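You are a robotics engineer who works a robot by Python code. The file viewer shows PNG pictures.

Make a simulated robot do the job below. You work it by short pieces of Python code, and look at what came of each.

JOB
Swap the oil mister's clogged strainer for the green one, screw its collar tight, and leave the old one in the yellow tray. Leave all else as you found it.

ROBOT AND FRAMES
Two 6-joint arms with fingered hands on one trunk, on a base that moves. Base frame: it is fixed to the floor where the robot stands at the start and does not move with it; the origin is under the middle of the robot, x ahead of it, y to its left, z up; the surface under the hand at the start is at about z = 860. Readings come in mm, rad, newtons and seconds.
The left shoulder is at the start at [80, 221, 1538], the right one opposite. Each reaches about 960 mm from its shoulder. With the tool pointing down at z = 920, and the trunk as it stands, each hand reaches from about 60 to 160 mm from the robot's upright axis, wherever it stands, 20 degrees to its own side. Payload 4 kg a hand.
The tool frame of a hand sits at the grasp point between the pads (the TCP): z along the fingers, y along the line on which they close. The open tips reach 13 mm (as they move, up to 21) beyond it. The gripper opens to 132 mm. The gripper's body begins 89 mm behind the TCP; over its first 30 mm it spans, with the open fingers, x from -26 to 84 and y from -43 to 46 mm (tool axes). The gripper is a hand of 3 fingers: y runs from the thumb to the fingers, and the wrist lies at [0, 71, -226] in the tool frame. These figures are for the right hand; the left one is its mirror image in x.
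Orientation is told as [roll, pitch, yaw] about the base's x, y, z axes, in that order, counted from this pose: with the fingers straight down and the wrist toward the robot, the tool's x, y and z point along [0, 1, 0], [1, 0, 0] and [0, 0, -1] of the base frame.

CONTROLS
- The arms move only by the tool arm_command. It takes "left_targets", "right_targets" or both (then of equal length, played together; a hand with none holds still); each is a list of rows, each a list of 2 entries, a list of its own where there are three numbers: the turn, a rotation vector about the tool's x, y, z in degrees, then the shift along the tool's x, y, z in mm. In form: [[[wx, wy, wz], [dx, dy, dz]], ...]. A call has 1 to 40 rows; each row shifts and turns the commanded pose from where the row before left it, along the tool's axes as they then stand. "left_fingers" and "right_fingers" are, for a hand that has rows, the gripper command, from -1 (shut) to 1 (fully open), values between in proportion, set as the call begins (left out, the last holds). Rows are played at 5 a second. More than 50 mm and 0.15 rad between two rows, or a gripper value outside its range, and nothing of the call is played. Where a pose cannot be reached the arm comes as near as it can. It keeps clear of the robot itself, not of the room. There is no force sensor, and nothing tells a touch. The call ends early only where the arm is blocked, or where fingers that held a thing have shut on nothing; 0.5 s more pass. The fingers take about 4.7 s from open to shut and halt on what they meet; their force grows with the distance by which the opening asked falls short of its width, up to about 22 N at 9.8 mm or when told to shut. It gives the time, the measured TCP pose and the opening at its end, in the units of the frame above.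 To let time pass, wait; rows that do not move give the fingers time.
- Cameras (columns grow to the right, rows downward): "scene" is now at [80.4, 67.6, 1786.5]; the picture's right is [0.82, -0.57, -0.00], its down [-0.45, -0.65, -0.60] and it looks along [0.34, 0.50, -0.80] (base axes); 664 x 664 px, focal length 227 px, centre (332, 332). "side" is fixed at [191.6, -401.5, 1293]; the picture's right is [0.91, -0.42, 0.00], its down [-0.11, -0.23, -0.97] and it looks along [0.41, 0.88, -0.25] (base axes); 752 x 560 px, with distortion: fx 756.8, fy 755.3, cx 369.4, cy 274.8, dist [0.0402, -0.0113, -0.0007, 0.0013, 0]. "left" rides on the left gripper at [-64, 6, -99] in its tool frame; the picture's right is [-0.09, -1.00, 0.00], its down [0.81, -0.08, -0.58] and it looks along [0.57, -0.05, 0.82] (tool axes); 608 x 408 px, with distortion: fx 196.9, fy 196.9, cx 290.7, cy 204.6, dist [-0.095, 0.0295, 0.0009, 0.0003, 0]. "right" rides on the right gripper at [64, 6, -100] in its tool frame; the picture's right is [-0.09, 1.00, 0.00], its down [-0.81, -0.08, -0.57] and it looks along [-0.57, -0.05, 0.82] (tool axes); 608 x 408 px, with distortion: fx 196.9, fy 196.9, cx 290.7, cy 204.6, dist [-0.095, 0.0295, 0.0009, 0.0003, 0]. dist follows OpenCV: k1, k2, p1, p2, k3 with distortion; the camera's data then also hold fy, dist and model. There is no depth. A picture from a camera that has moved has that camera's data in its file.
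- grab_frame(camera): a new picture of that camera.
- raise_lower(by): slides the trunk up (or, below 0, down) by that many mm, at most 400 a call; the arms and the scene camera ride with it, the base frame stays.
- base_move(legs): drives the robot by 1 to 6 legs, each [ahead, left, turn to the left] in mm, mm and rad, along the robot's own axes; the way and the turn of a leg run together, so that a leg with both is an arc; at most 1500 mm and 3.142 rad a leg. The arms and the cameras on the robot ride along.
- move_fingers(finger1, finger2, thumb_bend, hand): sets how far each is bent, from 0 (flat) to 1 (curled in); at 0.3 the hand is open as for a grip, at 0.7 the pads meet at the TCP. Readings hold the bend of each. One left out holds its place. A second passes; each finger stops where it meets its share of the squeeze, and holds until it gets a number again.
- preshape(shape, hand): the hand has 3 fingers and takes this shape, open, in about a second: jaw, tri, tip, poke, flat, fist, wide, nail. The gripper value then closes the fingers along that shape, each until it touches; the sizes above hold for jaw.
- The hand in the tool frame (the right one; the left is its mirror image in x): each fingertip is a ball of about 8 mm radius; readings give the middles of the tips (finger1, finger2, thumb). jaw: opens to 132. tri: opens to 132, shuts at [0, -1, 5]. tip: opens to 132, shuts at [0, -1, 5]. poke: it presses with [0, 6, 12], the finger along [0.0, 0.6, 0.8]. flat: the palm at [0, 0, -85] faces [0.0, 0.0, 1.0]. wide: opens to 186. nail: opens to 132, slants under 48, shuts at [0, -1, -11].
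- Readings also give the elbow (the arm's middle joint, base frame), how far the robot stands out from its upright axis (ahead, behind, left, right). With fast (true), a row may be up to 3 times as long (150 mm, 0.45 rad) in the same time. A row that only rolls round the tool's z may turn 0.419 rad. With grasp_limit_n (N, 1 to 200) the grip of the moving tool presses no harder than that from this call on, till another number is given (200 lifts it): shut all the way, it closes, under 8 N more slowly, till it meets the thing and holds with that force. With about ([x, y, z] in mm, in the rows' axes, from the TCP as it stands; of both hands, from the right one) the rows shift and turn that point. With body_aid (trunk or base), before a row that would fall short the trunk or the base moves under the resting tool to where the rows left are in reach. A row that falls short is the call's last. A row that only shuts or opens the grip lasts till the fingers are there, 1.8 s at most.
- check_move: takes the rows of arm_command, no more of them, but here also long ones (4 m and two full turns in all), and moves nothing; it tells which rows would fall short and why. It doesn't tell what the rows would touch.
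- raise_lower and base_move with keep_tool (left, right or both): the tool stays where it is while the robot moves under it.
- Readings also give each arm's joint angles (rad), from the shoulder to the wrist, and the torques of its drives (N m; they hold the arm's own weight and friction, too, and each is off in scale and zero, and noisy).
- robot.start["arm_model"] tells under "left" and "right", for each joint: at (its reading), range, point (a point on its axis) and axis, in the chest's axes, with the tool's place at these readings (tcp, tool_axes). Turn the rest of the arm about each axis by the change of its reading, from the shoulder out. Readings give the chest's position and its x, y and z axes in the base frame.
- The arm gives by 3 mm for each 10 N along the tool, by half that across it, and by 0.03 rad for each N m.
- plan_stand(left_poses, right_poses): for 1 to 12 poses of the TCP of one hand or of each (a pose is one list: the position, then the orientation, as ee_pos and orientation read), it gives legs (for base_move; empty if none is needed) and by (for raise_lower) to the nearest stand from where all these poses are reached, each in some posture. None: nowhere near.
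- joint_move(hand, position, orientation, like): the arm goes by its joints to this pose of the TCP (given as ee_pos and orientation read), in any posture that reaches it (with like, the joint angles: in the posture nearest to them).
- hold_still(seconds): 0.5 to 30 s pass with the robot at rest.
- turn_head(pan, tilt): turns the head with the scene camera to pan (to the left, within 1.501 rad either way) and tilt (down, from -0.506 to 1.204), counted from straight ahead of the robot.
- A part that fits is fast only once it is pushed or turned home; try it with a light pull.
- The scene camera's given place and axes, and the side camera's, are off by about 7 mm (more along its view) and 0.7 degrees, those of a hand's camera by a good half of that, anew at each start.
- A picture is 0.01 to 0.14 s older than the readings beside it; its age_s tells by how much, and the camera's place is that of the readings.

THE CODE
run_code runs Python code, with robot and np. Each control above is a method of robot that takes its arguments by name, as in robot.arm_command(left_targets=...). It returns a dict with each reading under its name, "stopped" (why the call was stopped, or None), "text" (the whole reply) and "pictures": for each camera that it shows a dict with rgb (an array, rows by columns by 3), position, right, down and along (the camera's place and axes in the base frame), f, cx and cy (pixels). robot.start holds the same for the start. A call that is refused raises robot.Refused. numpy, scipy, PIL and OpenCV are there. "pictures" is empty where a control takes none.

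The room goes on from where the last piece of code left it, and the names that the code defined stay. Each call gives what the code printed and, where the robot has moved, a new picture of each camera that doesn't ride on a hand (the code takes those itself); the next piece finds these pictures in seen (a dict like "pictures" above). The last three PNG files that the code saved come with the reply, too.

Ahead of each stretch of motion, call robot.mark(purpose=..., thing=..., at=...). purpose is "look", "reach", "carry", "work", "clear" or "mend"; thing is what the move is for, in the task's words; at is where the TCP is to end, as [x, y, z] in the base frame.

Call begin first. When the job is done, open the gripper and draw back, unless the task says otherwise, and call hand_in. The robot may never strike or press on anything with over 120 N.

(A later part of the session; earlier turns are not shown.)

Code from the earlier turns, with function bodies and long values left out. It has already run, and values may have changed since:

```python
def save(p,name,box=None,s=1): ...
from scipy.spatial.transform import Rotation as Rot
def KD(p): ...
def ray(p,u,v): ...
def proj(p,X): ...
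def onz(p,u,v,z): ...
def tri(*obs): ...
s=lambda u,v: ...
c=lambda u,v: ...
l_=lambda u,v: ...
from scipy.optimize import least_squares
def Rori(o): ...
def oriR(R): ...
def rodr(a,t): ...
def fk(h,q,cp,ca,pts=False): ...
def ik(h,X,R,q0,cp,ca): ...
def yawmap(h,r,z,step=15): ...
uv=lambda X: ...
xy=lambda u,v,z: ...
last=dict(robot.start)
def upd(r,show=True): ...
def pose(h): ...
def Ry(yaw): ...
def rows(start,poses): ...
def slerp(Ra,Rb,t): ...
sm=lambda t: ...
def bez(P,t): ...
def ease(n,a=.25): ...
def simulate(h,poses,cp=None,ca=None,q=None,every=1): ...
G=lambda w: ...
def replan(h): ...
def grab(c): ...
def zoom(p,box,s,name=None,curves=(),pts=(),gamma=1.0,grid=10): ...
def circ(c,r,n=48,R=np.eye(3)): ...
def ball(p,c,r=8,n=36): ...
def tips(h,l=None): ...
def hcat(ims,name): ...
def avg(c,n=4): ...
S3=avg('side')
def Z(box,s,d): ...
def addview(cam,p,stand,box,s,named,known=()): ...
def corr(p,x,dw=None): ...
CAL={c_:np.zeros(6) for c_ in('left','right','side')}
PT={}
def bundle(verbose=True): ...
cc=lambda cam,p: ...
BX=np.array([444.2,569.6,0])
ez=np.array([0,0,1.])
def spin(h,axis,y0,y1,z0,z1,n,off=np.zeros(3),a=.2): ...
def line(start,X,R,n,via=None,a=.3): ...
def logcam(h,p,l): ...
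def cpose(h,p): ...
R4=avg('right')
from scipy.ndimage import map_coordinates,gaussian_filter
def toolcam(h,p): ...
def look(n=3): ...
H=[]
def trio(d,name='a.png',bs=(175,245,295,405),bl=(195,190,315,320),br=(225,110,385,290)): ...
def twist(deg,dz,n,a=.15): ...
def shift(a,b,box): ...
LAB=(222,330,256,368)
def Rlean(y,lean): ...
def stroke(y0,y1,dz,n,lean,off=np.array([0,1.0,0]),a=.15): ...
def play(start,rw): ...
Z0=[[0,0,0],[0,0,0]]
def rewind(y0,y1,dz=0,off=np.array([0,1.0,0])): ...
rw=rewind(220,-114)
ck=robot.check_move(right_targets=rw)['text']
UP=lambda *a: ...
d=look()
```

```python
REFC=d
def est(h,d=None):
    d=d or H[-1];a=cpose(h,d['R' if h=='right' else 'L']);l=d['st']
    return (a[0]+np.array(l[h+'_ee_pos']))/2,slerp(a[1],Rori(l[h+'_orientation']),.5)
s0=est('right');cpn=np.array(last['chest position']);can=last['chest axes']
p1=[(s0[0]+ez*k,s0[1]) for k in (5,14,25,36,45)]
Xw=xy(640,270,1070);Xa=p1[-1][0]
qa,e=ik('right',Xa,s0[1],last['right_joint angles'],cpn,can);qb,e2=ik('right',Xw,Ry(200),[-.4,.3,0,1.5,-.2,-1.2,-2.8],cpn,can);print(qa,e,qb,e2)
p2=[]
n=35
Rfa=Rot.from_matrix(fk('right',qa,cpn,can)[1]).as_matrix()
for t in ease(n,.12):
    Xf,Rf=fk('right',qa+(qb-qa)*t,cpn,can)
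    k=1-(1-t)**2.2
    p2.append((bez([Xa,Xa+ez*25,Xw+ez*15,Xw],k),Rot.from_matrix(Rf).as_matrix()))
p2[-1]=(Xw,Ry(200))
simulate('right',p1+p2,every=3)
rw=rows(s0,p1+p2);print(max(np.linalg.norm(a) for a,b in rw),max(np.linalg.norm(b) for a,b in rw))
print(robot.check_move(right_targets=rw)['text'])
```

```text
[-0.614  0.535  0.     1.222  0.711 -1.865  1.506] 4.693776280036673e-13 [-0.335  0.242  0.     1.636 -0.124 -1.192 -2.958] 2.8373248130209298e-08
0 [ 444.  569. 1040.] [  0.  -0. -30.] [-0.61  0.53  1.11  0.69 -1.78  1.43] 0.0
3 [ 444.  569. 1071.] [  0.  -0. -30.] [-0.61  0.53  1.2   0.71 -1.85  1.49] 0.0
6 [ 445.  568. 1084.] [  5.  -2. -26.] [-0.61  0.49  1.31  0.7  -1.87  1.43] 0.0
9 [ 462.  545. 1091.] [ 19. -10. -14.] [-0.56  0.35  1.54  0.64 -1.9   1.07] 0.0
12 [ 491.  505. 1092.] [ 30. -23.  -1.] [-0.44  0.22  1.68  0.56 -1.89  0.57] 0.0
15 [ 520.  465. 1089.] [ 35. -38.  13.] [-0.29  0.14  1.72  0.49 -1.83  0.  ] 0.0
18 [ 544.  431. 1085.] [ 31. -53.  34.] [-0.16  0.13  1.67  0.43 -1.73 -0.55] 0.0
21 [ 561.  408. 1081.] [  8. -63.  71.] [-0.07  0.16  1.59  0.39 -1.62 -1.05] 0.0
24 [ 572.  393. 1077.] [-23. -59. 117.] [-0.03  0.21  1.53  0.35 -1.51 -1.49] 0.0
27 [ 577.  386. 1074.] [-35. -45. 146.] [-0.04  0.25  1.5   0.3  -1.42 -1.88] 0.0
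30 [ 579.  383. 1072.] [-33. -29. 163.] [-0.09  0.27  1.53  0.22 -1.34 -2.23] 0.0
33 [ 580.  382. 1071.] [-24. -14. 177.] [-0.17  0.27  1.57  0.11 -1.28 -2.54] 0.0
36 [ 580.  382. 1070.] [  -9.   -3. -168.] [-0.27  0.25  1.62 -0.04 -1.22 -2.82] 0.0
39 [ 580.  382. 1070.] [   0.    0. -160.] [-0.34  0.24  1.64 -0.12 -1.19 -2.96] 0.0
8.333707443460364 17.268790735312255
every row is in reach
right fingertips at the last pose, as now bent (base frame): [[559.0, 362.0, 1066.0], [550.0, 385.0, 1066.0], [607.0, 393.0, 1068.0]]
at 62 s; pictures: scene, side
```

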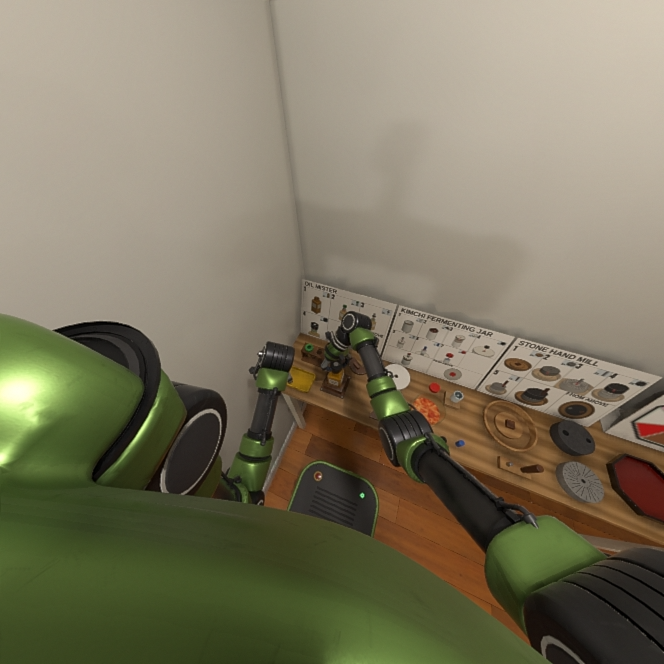

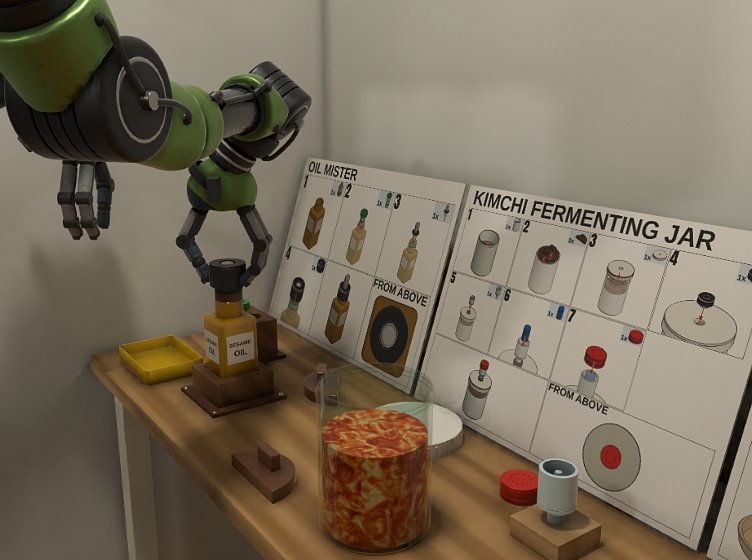

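```python
def aside(A):
    p2=[]
    for t in ease(35,.12):
        y=-30+225*t;k=1-(1-t)**2.2;X=bez([Xa,Xa+ez*25,Xw+ez*15,Xw],k)
        az=np.arctan2(X[1]-126,X[0]-113);w=sm((y+30)/55)*sm((150-y)/85)
        p2.append((X,Rot.from_rotvec(np.array([-np.sin(az),np.cos(az),0])*np.radians(-A*w)).as_matrix()@Ry(y)))
    return p2
for A in (20,28,36,44):
    q=last['right_joint angles'];m=0;em=0
    for X,R in p1+aside(A):
        q,e=ik('right',X,R,q,cpn,can);m=min(m,q[5]);em=max(e,em)
    rw=rows(s0,p1+aside(A));mx=max(np.linalg.norm(a) for a,b in rw);print(A,m,em,mx)
    if m>-1.97 and mx<8.55: break
else: rw=None
if rw:
    ck=robot.check_move(right_targets=rw)['text'];print(ck)
    if ck.startswith('every row'):
        robot.mark(purpose='carry',thing="oil mister's collar",at=Xw.round().tolist())
        r=upd(robot.arm_command(right_targets=rw))
        d=look();trio(d,br=(225,240,385,400));save(d['R'],'r.png',s=2)
```

```text
20 -2.0071299999999996 0.2353337158139246 8.021365966017878
28 -2.0071299999999996 0.11794932444639324 8.869956066032437
36 -2.0071299999999996 0.015292532253749427 9.888612562756132
44 -1.9864107841212817 9.177321251586007e-09 11.03019472588807
at 62 s; pictures: none, as the robot has not moved
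```

```python
def resample(f,n,a=.12,wr=4.):
    ts=np.linspace(0,1,200);P=[f(t) for t in ts]
    L=np.r_[0,np.cumsum([np.hypot(np.linalg.norm(b[0]-a_[0]),wr*np.degrees(Rot.from_matrix(a_[1].T@b[1]).magnitude())) for a_,b in zip(P,P[1:])])]
    return [f(np.interp(k*L[-1],L,ts)) for k in ease(n,a)]
def fa(t,A=45):
    y=-30+225*t;k=1-(1-t)**2.2;X=bez([Xa,Xa+ez*25,Xw+ez*15,Xw],k)
    az=np.arctan2(X[1]-126,X[0]-113);w=sm((y+30)/55)*sm((175-y)/115)
    return X,Rot.from_rotvec(np.array([-np.sin(az),np.cos(az),0])*np.radians(-A*w)).as_matrix()@Ry(y)
ps=p1+resample(fa,35,.08,8)
q=last['right_joint angles'];m=0;em=0
for X,R in ps:
    q,e=ik('right',X,R,q,cpn,can);m=min(m,q[5]);em=max(e,em)
rw=rows(s0,ps);mx=max(np.linalg.norm(a) for a,b in rw);print(m,em,mx)
ck=robot.check_move(right_targets=rw)['text'];print(ck)
if ck.startswith('every row') and mx<8.55:
    robot.mark(purpose='carry',thing="oil mister's collar",at=Xw.round().tolist())
    r=upd(robot.arm_command(right_targets=rw))
    d=look();trio(d,br=(225,240,385,400));save(d['R'],'r.png',s=2)
```

```text
-1.9850223022195619 1.2652959190774863e-08 7.910447847941099
every row is in reach
right fingertips at the last pose, as now bent (base frame): [[557.0, 364.0, 1066.0], [550.0, 387.0, 1066.0], [607.0, 390.0, 1068.0]]
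stopped None t 70.6
left [296.2, 705.4, 1091.2] [  -0.1    0.2 -116.7] w 50.6 tips [[-12.1, 33.6, 5.1], [12.2, 32.8, 5.2], [0.1, -33.3, 4.0]] 
   q [0.147, -0.323, 0.0, 2.309, -0.468, -1.452, -2.449] tau [0.63, 3.77, -0.57, 9.73, -0.38, 0.24, -0.19]
right [580.5, 382.4, 1071.2] [   0.2    0.1 -164.9] w 40.2 tips [[11.9, 26.7, 5.0], [-12.1, 28.3, 5.3], [0.3, -27.4, 2.8]] 
   q [-0.351, 0.237, 0.0, 1.653, -0.192, -1.216, -2.859] tau [-0.72, 13.76, 1.44, 5.78, 0.0, 0.25, 0.07]
base [-5.3, 325.1, 0.194] chest [-2.9, 327.5, 1582.0]
at 71 s; pictures: scene, side, a.png, r.png
```

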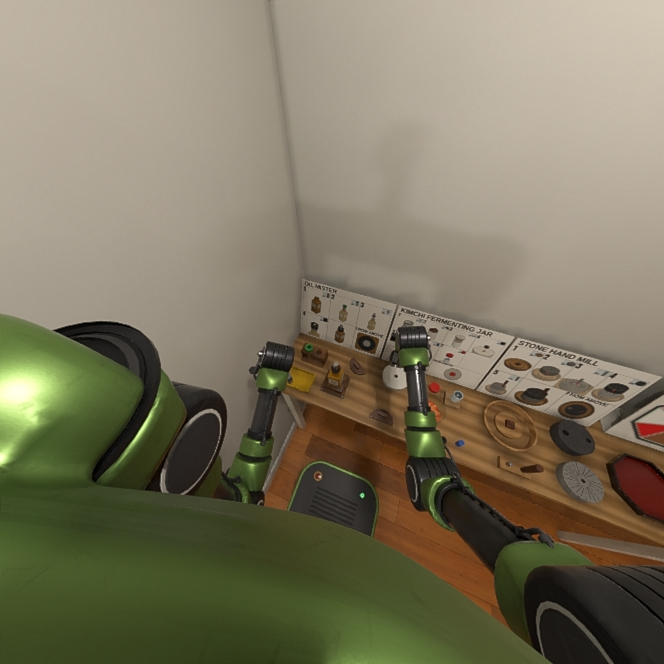

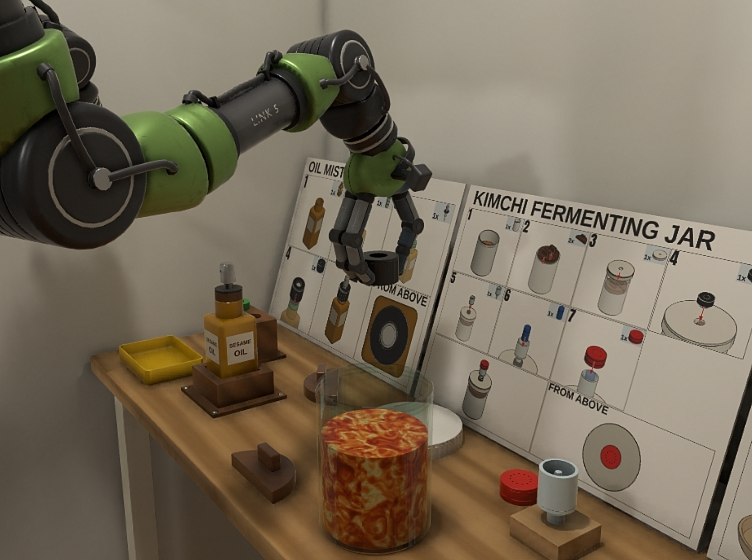

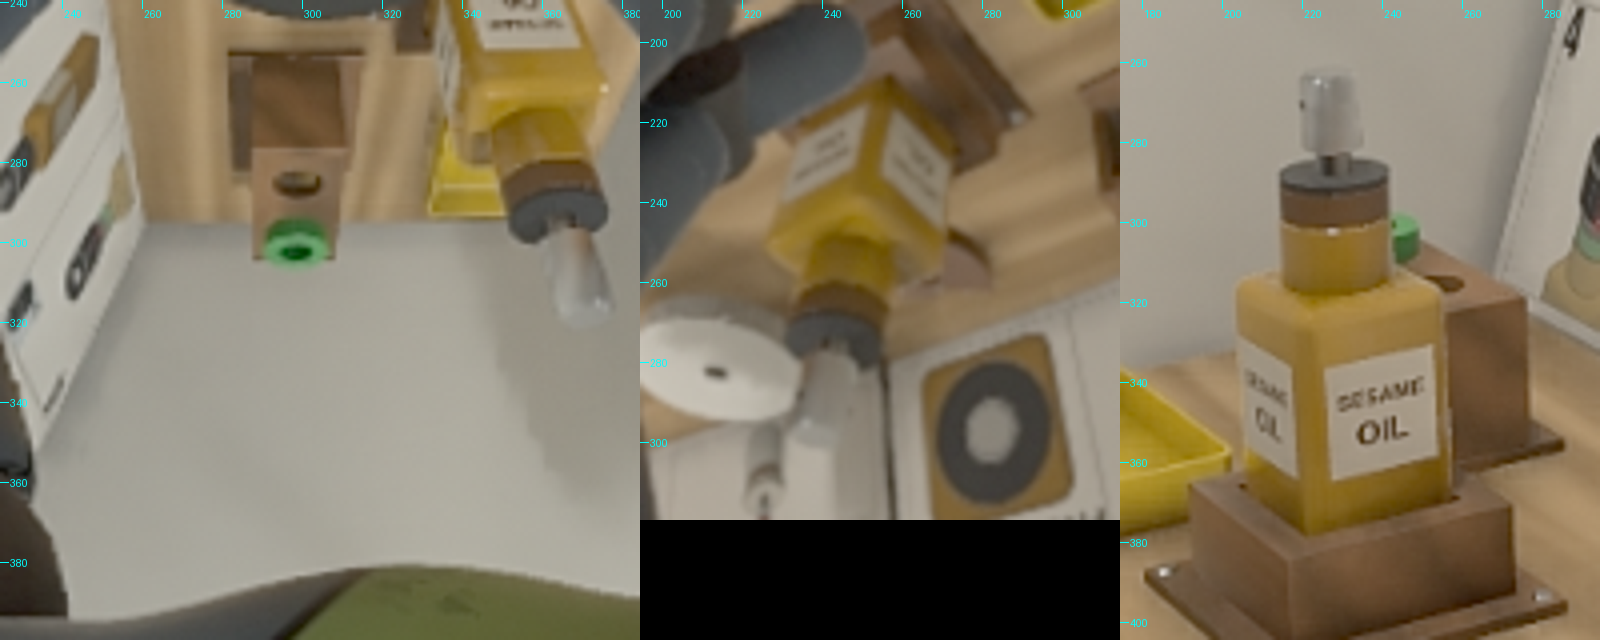

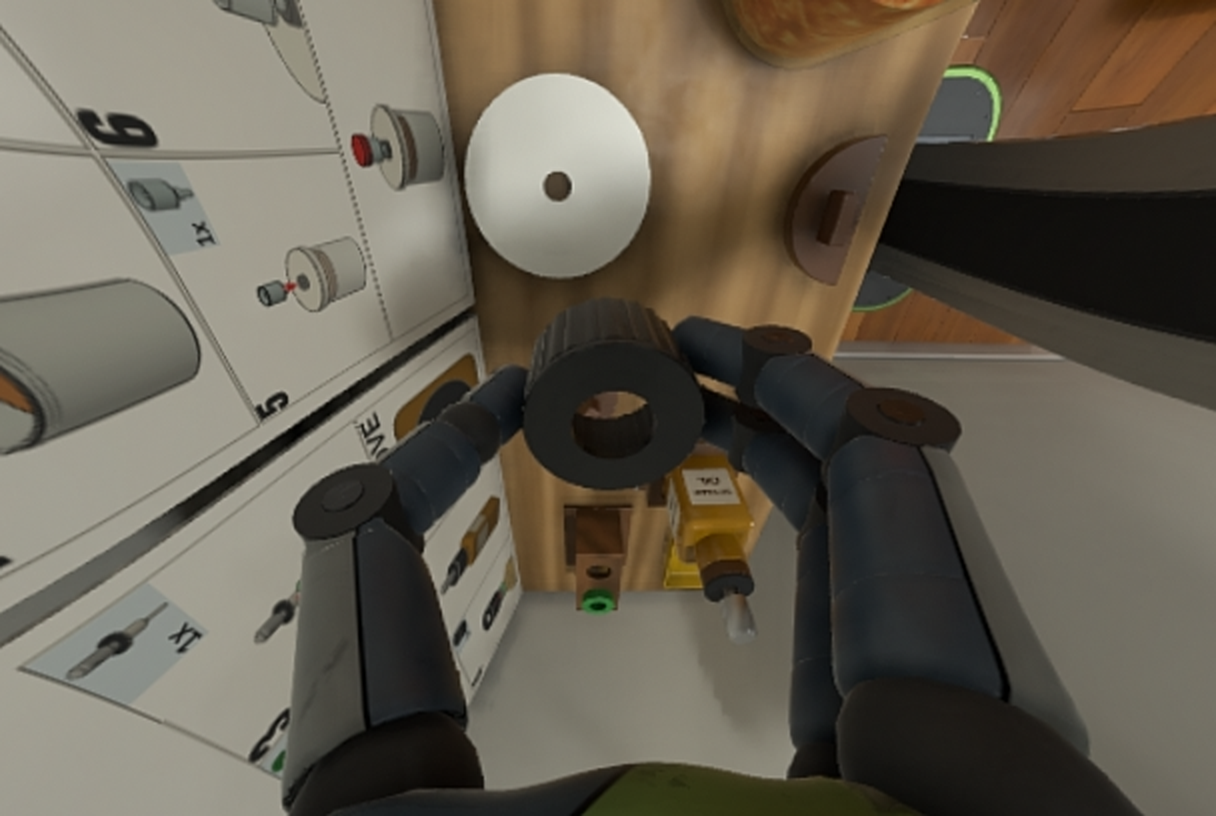

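```python
D0=d
cv_=[(circ(BX+ez*1016,18),'red'),(circ(BX+ez*1001,18),'yellow'),(circ(BX+ez*1051,9.3,24),'red'),(circ(BX+ez*1023.5,9.3,24),'red'),(circ(PT['green'],18),'red'),(circ(PT['green'],9,20),'red'),(circ(PT['hole'],12.5,24),'red')]
hcat([zoom(cc('right',d['R']),(275,235,390,330),8,curves=cv_,gamma=.6),zoom(cc('side',d['S']),(200,250,280,330),9,curves=cv_,gamma=.6)],'a.png')
hcat([zoom(d['R'],(5,270,165,400),5,gamma=.8),zoom(d['S'],(335,185,455,290),6,gamma=.8)],'b.png')
zoom(d['L'],(265,315,375,408),8,'c.png',gamma=.6)
```

```text
at 71 s; pictures: a.png, b.png, c.png
```

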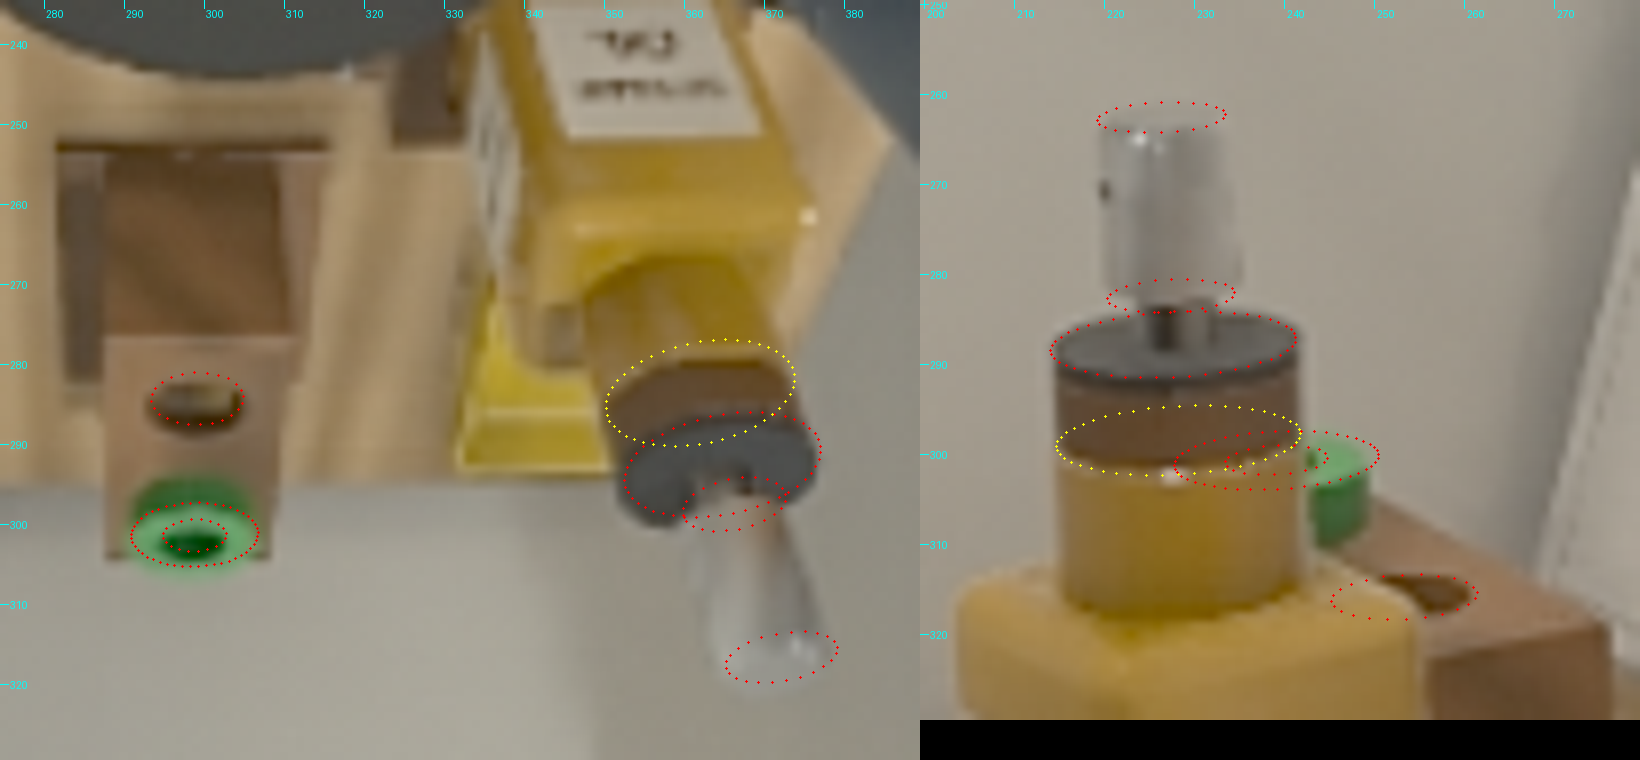

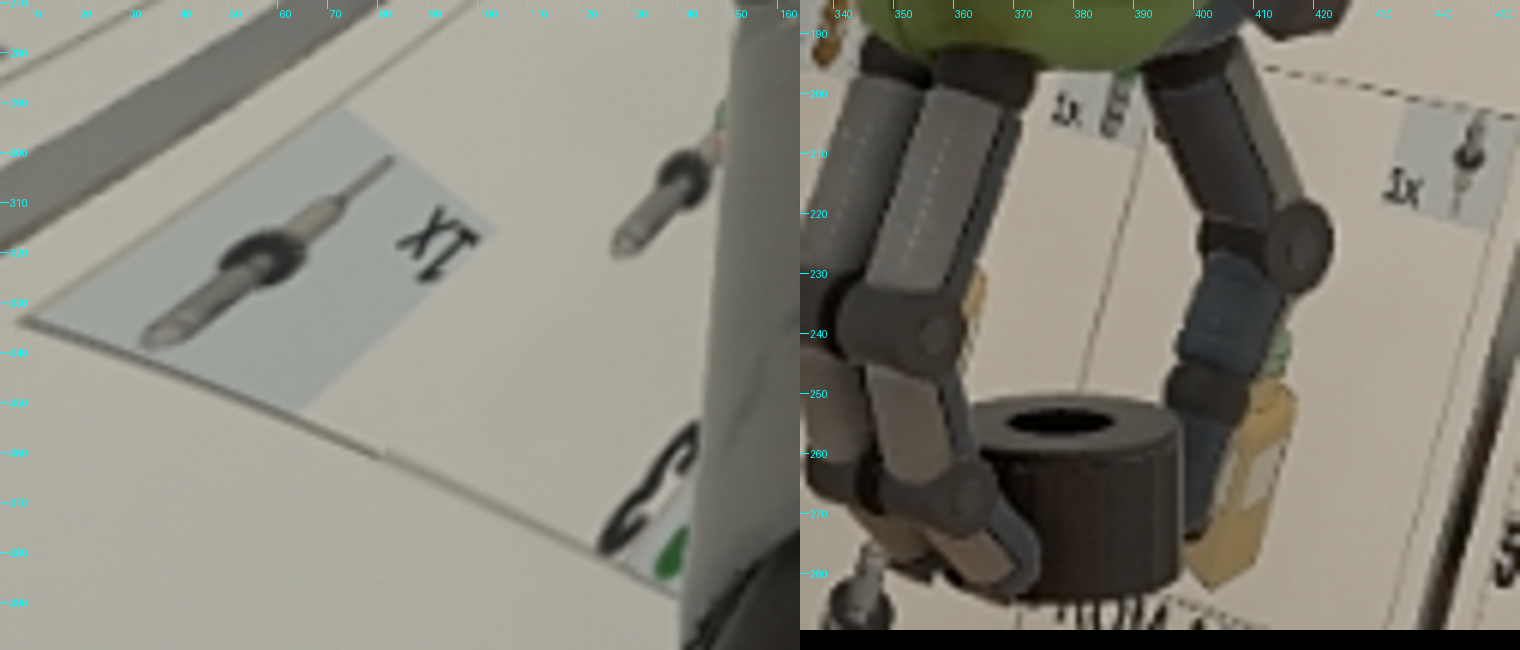

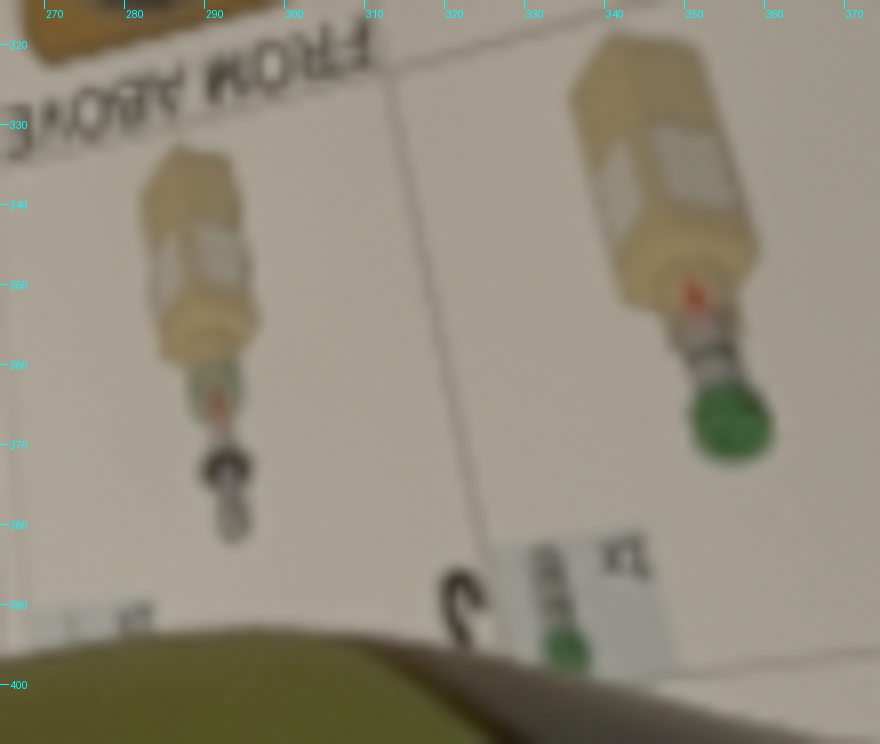

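```python
YL=-118;RL=Ry(YL);OFFP=np.array([0,2.2,0])
goal=BX+ez*1041-RL@OFFP
robot.mark(purpose='reach',thing="oil mister's pump",at=goal.round().tolist())
s0=est('left')
rw=rows(s0,line(s0,goal,RL,13,via=[goal+ez*62+(s0[0]-goal)*[.3,.3,0],goal+ez*55]))
ck=robot.check_move(left_targets=rw+UP(40,40))['text'];print(ck)
if ck.startswith('every row'):
    r=upd(robot.arm_command(left_targets=rw,left_fingers=G(40)))
    d=look();print(est('left')[0],goal)
    cv_=[(circ(BX+ez*1016,18),'red'),(circ(BX+ez*1001,18),'yellow'),(circ(BX+ez*1051,9.3,24),'red')]
    p=cc('left',d['L']);zoom(p,(190,90,400,260),5,'l.png',curves=cv_+[(ball(p,t),'cyan') for t in tips('left')],gamma=.6)
    p=cc('right',d['R']);p2_=cc('side',d['S'])
    hcat([zoom(p,(310,255,420,365),7,curves=cv_+[(ball(p,t),'cyan') for t in tips('left')],gamma=.6),zoom(p2_,(180,220,280,330),7,curves=cv_+[(ball(p2_,t),'cyan') for t in tips('left')],gamma=.6)],'a.png')
```

```text
every row is in reach
left fingertips at the last pose, as now bent (base frame): [[419.0, 548.0, 1115.0], [440.0, 537.0, 1115.0], [461.0, 602.0, 1116.0]]
stopped None t 74.2
left [444.7, 572.5, 1039.3] [  -0.1    0.1 -118.3] w 40.7 tips [[-12.0, 28.1, 4.8], [12.6, 27.9, 5.1], [0.0, -29.8, 3.5]] 
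   q [-0.325, 0.014, 0.0, 1.838, -0.649, -1.566, -2.025] tau [0.67, 11.15, -0.64, 9.64, -0.41, 0.14, -0.21]
right [579.4, 382.7, 1073.2] [   0.1    0.1 -164.9] w 40.2 tips [[11.9, 26.7, 5.0], [-12.1, 28.3, 5.3], [0.3, -27.4, 2.8]] 
   q [-0.353, 0.237, 0.0, 1.655, -0.195, -1.218, -2.857] tau [-0.46, 11.72, 1.0, 6.38, 0.08, 0.27, 0.11]
base [-5.3, 325.1, 0.194] chest [-2.9, 327.6, 1581.6]
[ 444.991  573.283 1039.41 ] [ 445.233  571.542 1041.   ]
at 74 s; pictures: scene, side, l.png, a.png
```

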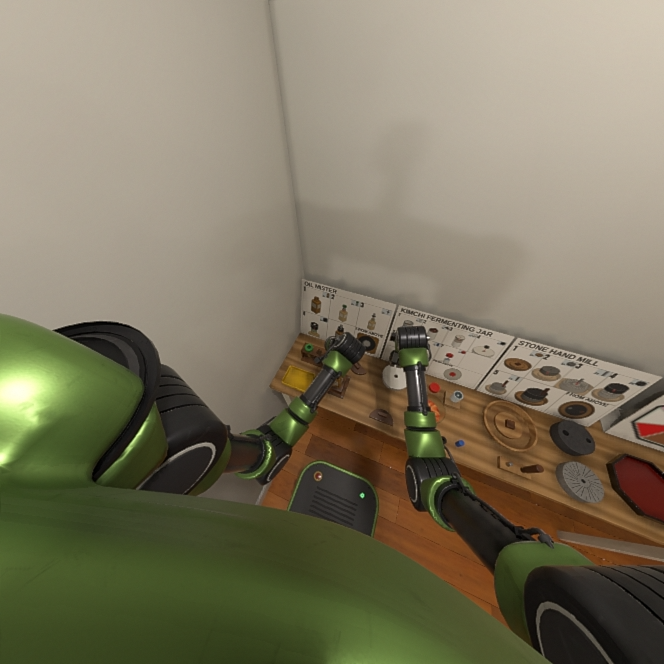

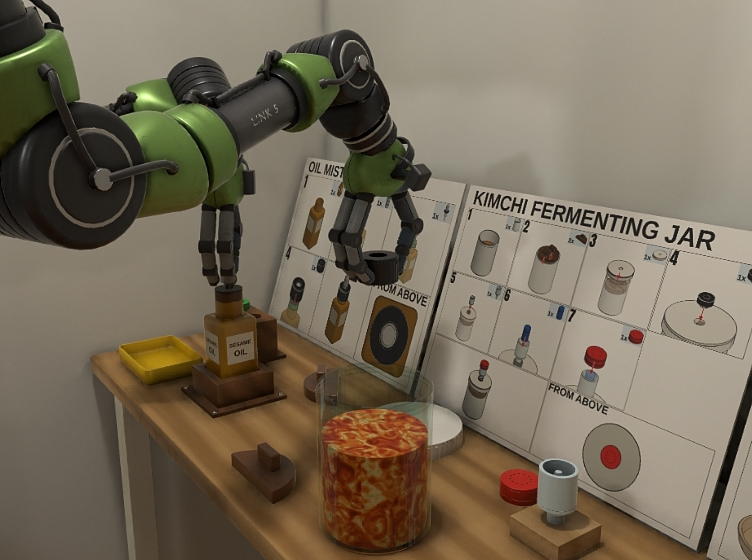

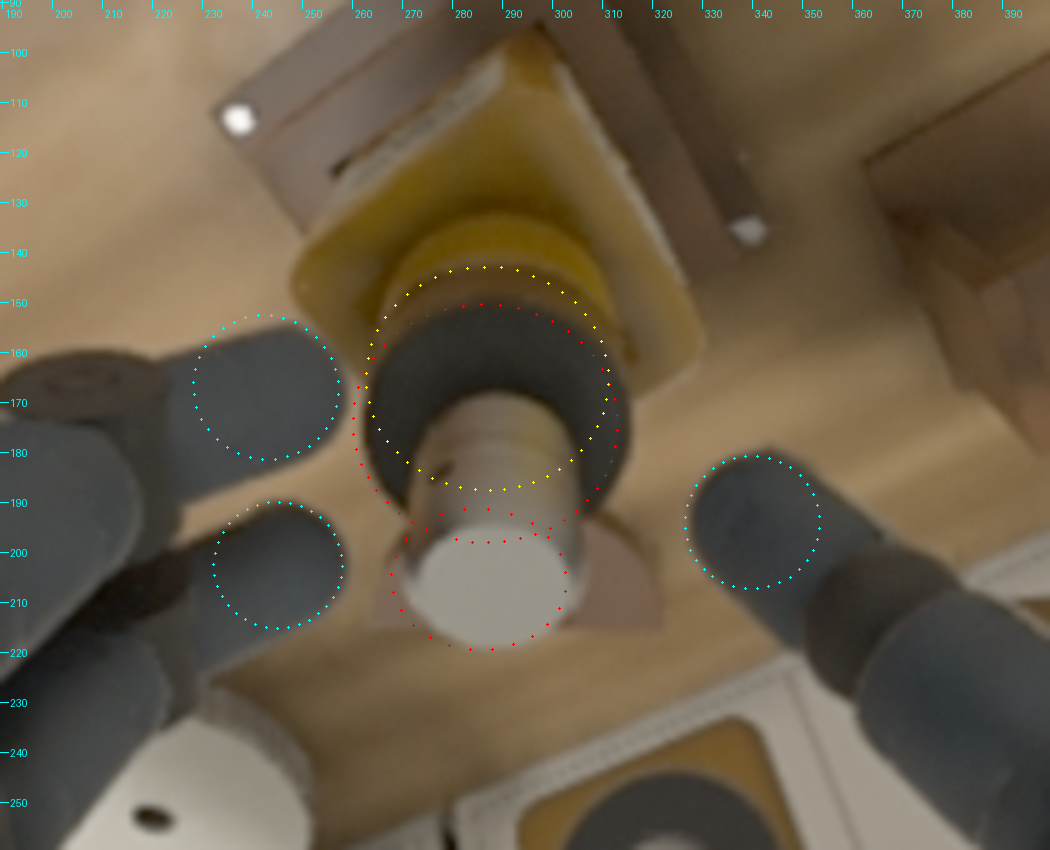

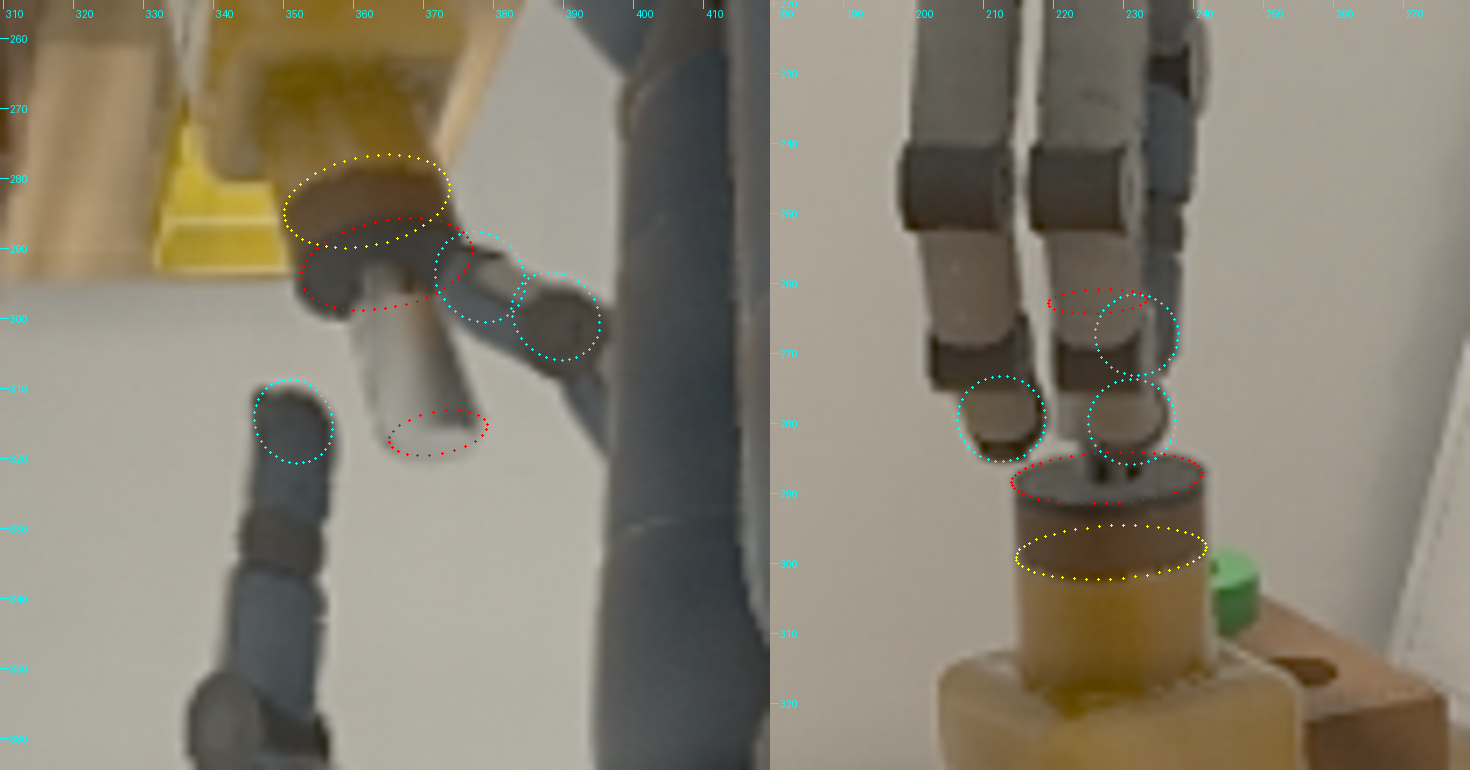

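```python
DP=d
tl=tips('left')
addview('left',d['L'],1,(190,90),5,dict(C=(239,119),B=(749,229),noz=(492,586,1)))
addview('right',D0['R'],1,(275,235),8,dict(hole=(196,408),green=(192,545),la=(765,134),lb=(567,141)))
addview('right',R4,1,(190,120),5,dict(B=(244,27),C=(815,88),T4=(186,686,1)))
addview('right',REFC['R'],1,(225,110),4,dict(D=(77,69),A=(494,70)))
oldCAL={k:v.copy() for k,v in CAL.items()}
bundle()
T=toolcam('left',d['L']);print(onz(T,287.9,206.7,-11.5))
def fitcirc(p,c,r,arc=(0,360),w=3.0,free='xy',R=np.eye(3),it=3,n=60,col=None):
    img=np.stack([gaussian_filter(np.asarray(p['rgb'],float)[...,k]**.6,.6) for k in range(3)],-1)
    x=np.r_[np.array(c,float),r];ang=np.radians(np.linspace(*arc,n,endpoint=False));idx=['xyzr'.index(k) for k in free]
    P=lambda x:proj(p,x[:3]+x[3]*np.stack([np.cos(ang),np.sin(ang),0*ang],1)@R.T)
    for _ in range(it):
        q=P(x);tg=proj(p,x[:3]+x[3]*np.stack([np.cos(ang+.01),np.sin(ang+.01),0*ang],1)@R.T)-q;N=np.stack([tg[:,1],-tg[:,0]],1);N/=np.linalg.norm(N,axis=1)[:,None]
        ss=np.linspace(-w,w,41);Q=q[:,None]+N[:,None]*ss[None,:,None]
        pr=np.stack([map_coordinates(img[...,k],[Q[...,1],Q[...,0]],order=3) for k in range(3)],-1)
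        g=np.gradient(pr,axis=1);g=np.linalg.norm(g,axis=2) if col is None else np.abs(g@np.array(col))
        E=q+N*ss[g.argmax(1)][:,None]
        def f(y):
            z=x.copy();z[idx]=y;return ((P(z)-E)*N).sum(1)
        o=least_squares(f,x[idx],loss='cauchy',f_scale=.4);x[idx]=o.x;w=max(1.5,w*.7)
    return x,float(np.median(np.abs(o.fun)))
print(fitcirc(T,[0,2,23.4],18,(70,290),free='xyr'),fitcirc(T,[0,2,-11.5],8.3,(0,360),free='xyr'))
```

```text
0 right {'A': [0.0, 0.2], 'B': [0.2, 0.3], 'C': [0.3, -0.1], 'noz': [0.3, -0.3], 'col': [0.3, 0.8], 'green': [-0.2, 0.1], 'hole': [-0.1, -0.4], 'T1': [-0.9, 0.4], 'T2': [0.1, 0.2], 'T3': [-0.3, 0.7], 0: [-0.7, -1.1], 1: [-0.7, -0.7], 2: [-0.7, -0.0]}
1 left {'D': [-0.2, -0.3], 'B': [0.5, -0.3], 'noz': [0.1, 0.5], 'col': [0.1, -0.2], 'green': [-0.0, 0.2], 'hole': [0.3, 1.1], 'T2': [0.1, 0.1], 'T4': [-0.3, -0.4], 'T3': [-0.4, -0.5], 'T1': [-0.8, 0.0], 0: [-0.1, -1.8], 1: [0.5, -0.9], 2: [0.2, 0.5]}
2 side {'D': [0.2, -0.7], 'C': [0.3, 0.1], 'A': [0.3, 0.3], 'noz': [-0.0, -0.0], 'col': [0.2, 0.0], 'hole': [-1.2, 0.6], 'T4': [0.3, -0.2], 'T3': [0.8, -0.0], 'T2': [0.1, 0.1], 'T1': [0.1, 0.2], 'la': [-0.4, 0.5], 'lb': [0.3, -0.4], 'lc': [0.1, -0.0], 'ld': [-0.1, 0.0], 0: [-0.2, -0.9], 1: [0.4, -1.1], 2: [0.2, -0.2], 3: [1.1, -0.3], 4: [-0.2, -0.2]}
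3 left {'A': [0.2, 0.4], 'B': [0.1, -0.3], 'C': [-0.4, -0.1], 'hole': [-0.1, -0.1], 'green': [0.1, -0.2]}
4 left {'A': [-0.0, -0.1], 'B': [-0.2, 0.0], 'C': [0.4, 0.1], 'hole': [-0.2, -0.1], 'green': [0.1, 0.1]}
5 left {'C': [0.2, -0.1], 'A': [-0.4, -0.0], 'la': [0.1, 0.4], 'lb': [-0.1, -0.3], 'lc': [-0.0, -0.1], 'ld': [0.0, 0.1]}
6 right {'hole': [0.1, 0.2], 'green': [0.1, -0.1], 'A': [-0.9, -0.2]}
7 left {'C': [-0.1, 0.1], 'B': [-0.3, 0.0], 'noz': [0.1, -0.3]}
8 right {'hole': [-0.1, -0.2], 'green': [0.0, -0.2], 'la': [0.1, 0.5], 'lb': [-0.0, -0.4]}
9 right {'B': [-0.0, -0.1], 'C': [0.0, 0.3], 'T4': [-0.2, -0.1]}
10 right {'D': [0.0, 0.1], 'A': [-0.0, -0.4]}
left [-0.171  0.989  4.593] [-0.526 -0.438  0.193]
right [-6.979  1.388  1.8  ] [-0.333  0.108 -0.171]
side [11.97  -4.713  6.275] [-0.212  0.008  0.018]
stand [ 1.435  0.344 -0.276 -0.     0.    -0.001] cost 47.42396713864118
{'A': [501.0, 530.1, 867.5], 'B': [483.9, 625.4, 867.4], 'C': [405.0, 513.1, 867.2], 'D': [388.0, 608.7, 867.1], 'T1': [424.9, 666.6, 885.2], 'T2': [343.0, 652.0, 884.7], 'T3': [401.3, 787.3, 885.5], 'T4': [321.0, 772.7, 883.7], 'col': [444.8, 569.4, 1019.7], 'green': [505.7, 746.3, 941.6], 'hole': [514.4, 697.8, 928.9], 'la': [430.1, 538.7, 959.9], 'lb': [469.7, 546.6, 958.4], 'lc': [469.5, 545.5, 918.6], 'ld': [430.2, 538.7, 919.2], 'noz': [444.9, 570.0, 1050.5]}
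[  1.197   2.871 -11.5  ]
(array([ 0.865,  2.754, 23.4  , 18.236]), 0.14196095163231362) (array([  1.706,   2.66 , -11.5  ,   8.237]), 0.15076174569749345)
at 74 s; pictures: none, as the robot has not moved
```

```python
r=upd(robot.arm_command(left_targets=[[[0,0,0],[0.9,0.8,-0.5]],Z0,Z0,Z0,Z0],left_fingers=-1,grasp_limit_n=9))
d=look()
def trioL(d,name='a.png',bl=(225,100,365,250),br=(315,250,415,390),bs=(185,190,275,340)):
    hcat([zoom(d['L'],bl,5,gamma=.55,grid=20),zoom(d['R'],br,5,gamma=.6,grid=20),zoom(d['S'],bs,5,gamma=.6,grid=20)],name)
trioL(d);T=toolcam('left',d['L'])
print(fitcirc(T,[0,2,23.9],18,(100,260),free='xy'),fitcirc(T,[0,2,-11],8.3,(0,360),free='xyr'))
```

```text
stopped None t 75.9
left [446.3, 571.3, 1040.2] [  -0.1    0.1 -118.3] w 12.5 tips [[-12.5, 14.9, 4.6], [12.4, 17.5, 4.8], [0.1, -14.0, 4.3]] 
   q [-0.326, 0.016, 0.0, 1.838, -0.649, -1.567, -2.025] tau [0.7, 12.12, -0.45, 8.99, -0.52, 0.14, -0.1]
right [579.4, 382.6, 1073.2] [   0.1    0.1 -164.9] w 40.2 tips [[11.9, 26.7, 5.0], [-12.1, 28.3, 5.3], [0.3, -27.4, 2.8]] 
   q [-0.353, 0.237, 0.0, 1.655, -0.195, -1.218, -2.857] tau [-1.0, 12.92, 1.0, 6.63, 0.03, 0.32, 0.04]
base [-5.3, 325.1, 0.194] chest [-3.0, 327.5, 1581.6]
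(array([-0.031,  3.091, 23.9  , 18.   ]), 0.32850421878015357) (array([  0.843,   3.245, -11.   ,   8.259]), 0.07588368841809051)
at 76 s; pictures: scene, side, a.png
```

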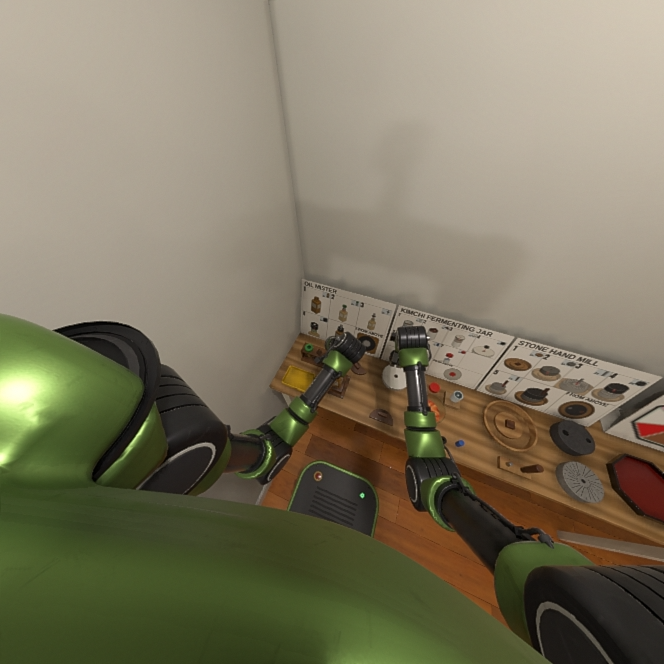

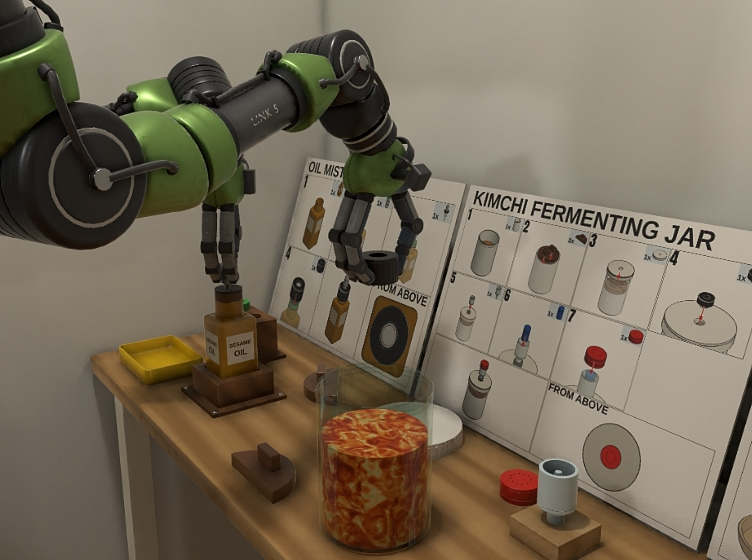

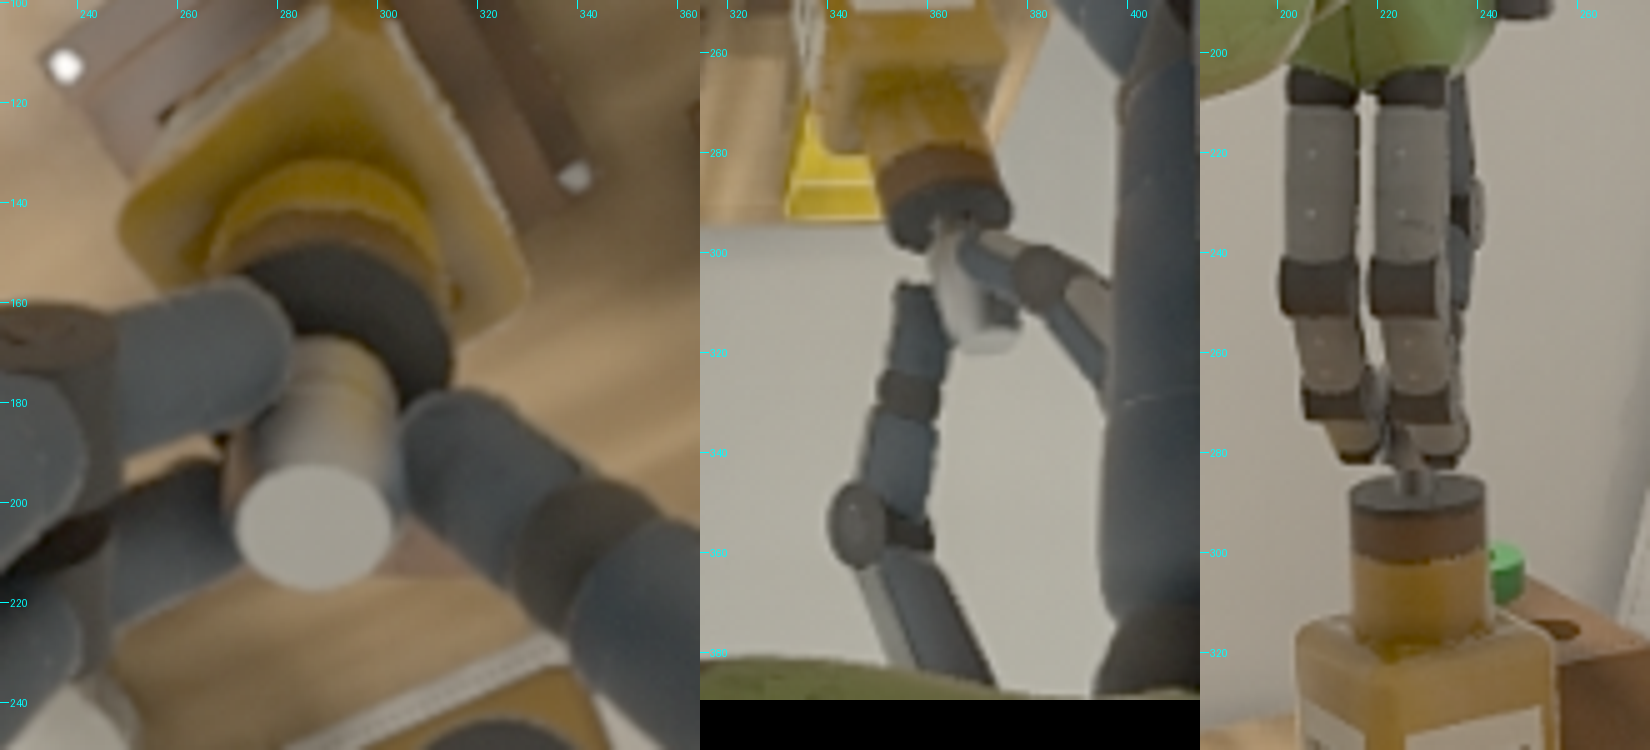

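```python
DPG=d
robot.mark(purpose='carry',thing="oil mister's pump",at=[515,700,956])
r=upd(robot.arm_command(left_targets=UP(3,6,9,12,12,12,12,8,4)))
d=look();trioL(d);T=toolcam('left',d['L'])
print(fitcirc(T,[0,2,23.9],18,(100,260),free='xy'),fitcirc(T,[0,2,-11],8.3,(0,360),free='xyr'));print('label shift',shift(S3,d['S'],LAB))
```

```text
stopped None t 78.2
left [444.8, 572.1, 1118.6] [  -0.1    0.1 -118.3] w 11.8 tips [[-12.5, 14.9, 4.6], [12.4, 17.5, 4.8], [-0.4, -12.2, 3.8]] 
   q [-0.328, 0.073, 0.0, 2.009, -0.661, -1.749, -2.162] tau [0.21, 13.68, -0.51, 9.02, -0.47, 0.13, -0.16]
right [579.4, 382.6, 1073.3] [   0.1    0.1 -164.9] w 40.2 tips [[11.9, 26.7, 5.0], [-12.1, 28.3, 5.3], [0.3, -27.4, 2.8]] 
   q [-0.353, 0.236, 0.0, 1.656, -0.195, -1.218, -2.857] tau [-0.78, 12.24, 0.94, 6.13, 0.04, 0.25, 0.02]
base [-5.3, 325.1, 0.194] chest [-2.8, 327.6, 1581.6]
(array([-0.246,  4.281, 23.9  , 18.   ]), 0.3205644549141037) (array([  1.291,   4.755, -11.   ,   8.295]), 0.05401685135350284)
label shift [ 0.51 -0.14  0.95]
at 78 s; pictures: scene, side, a.png
```

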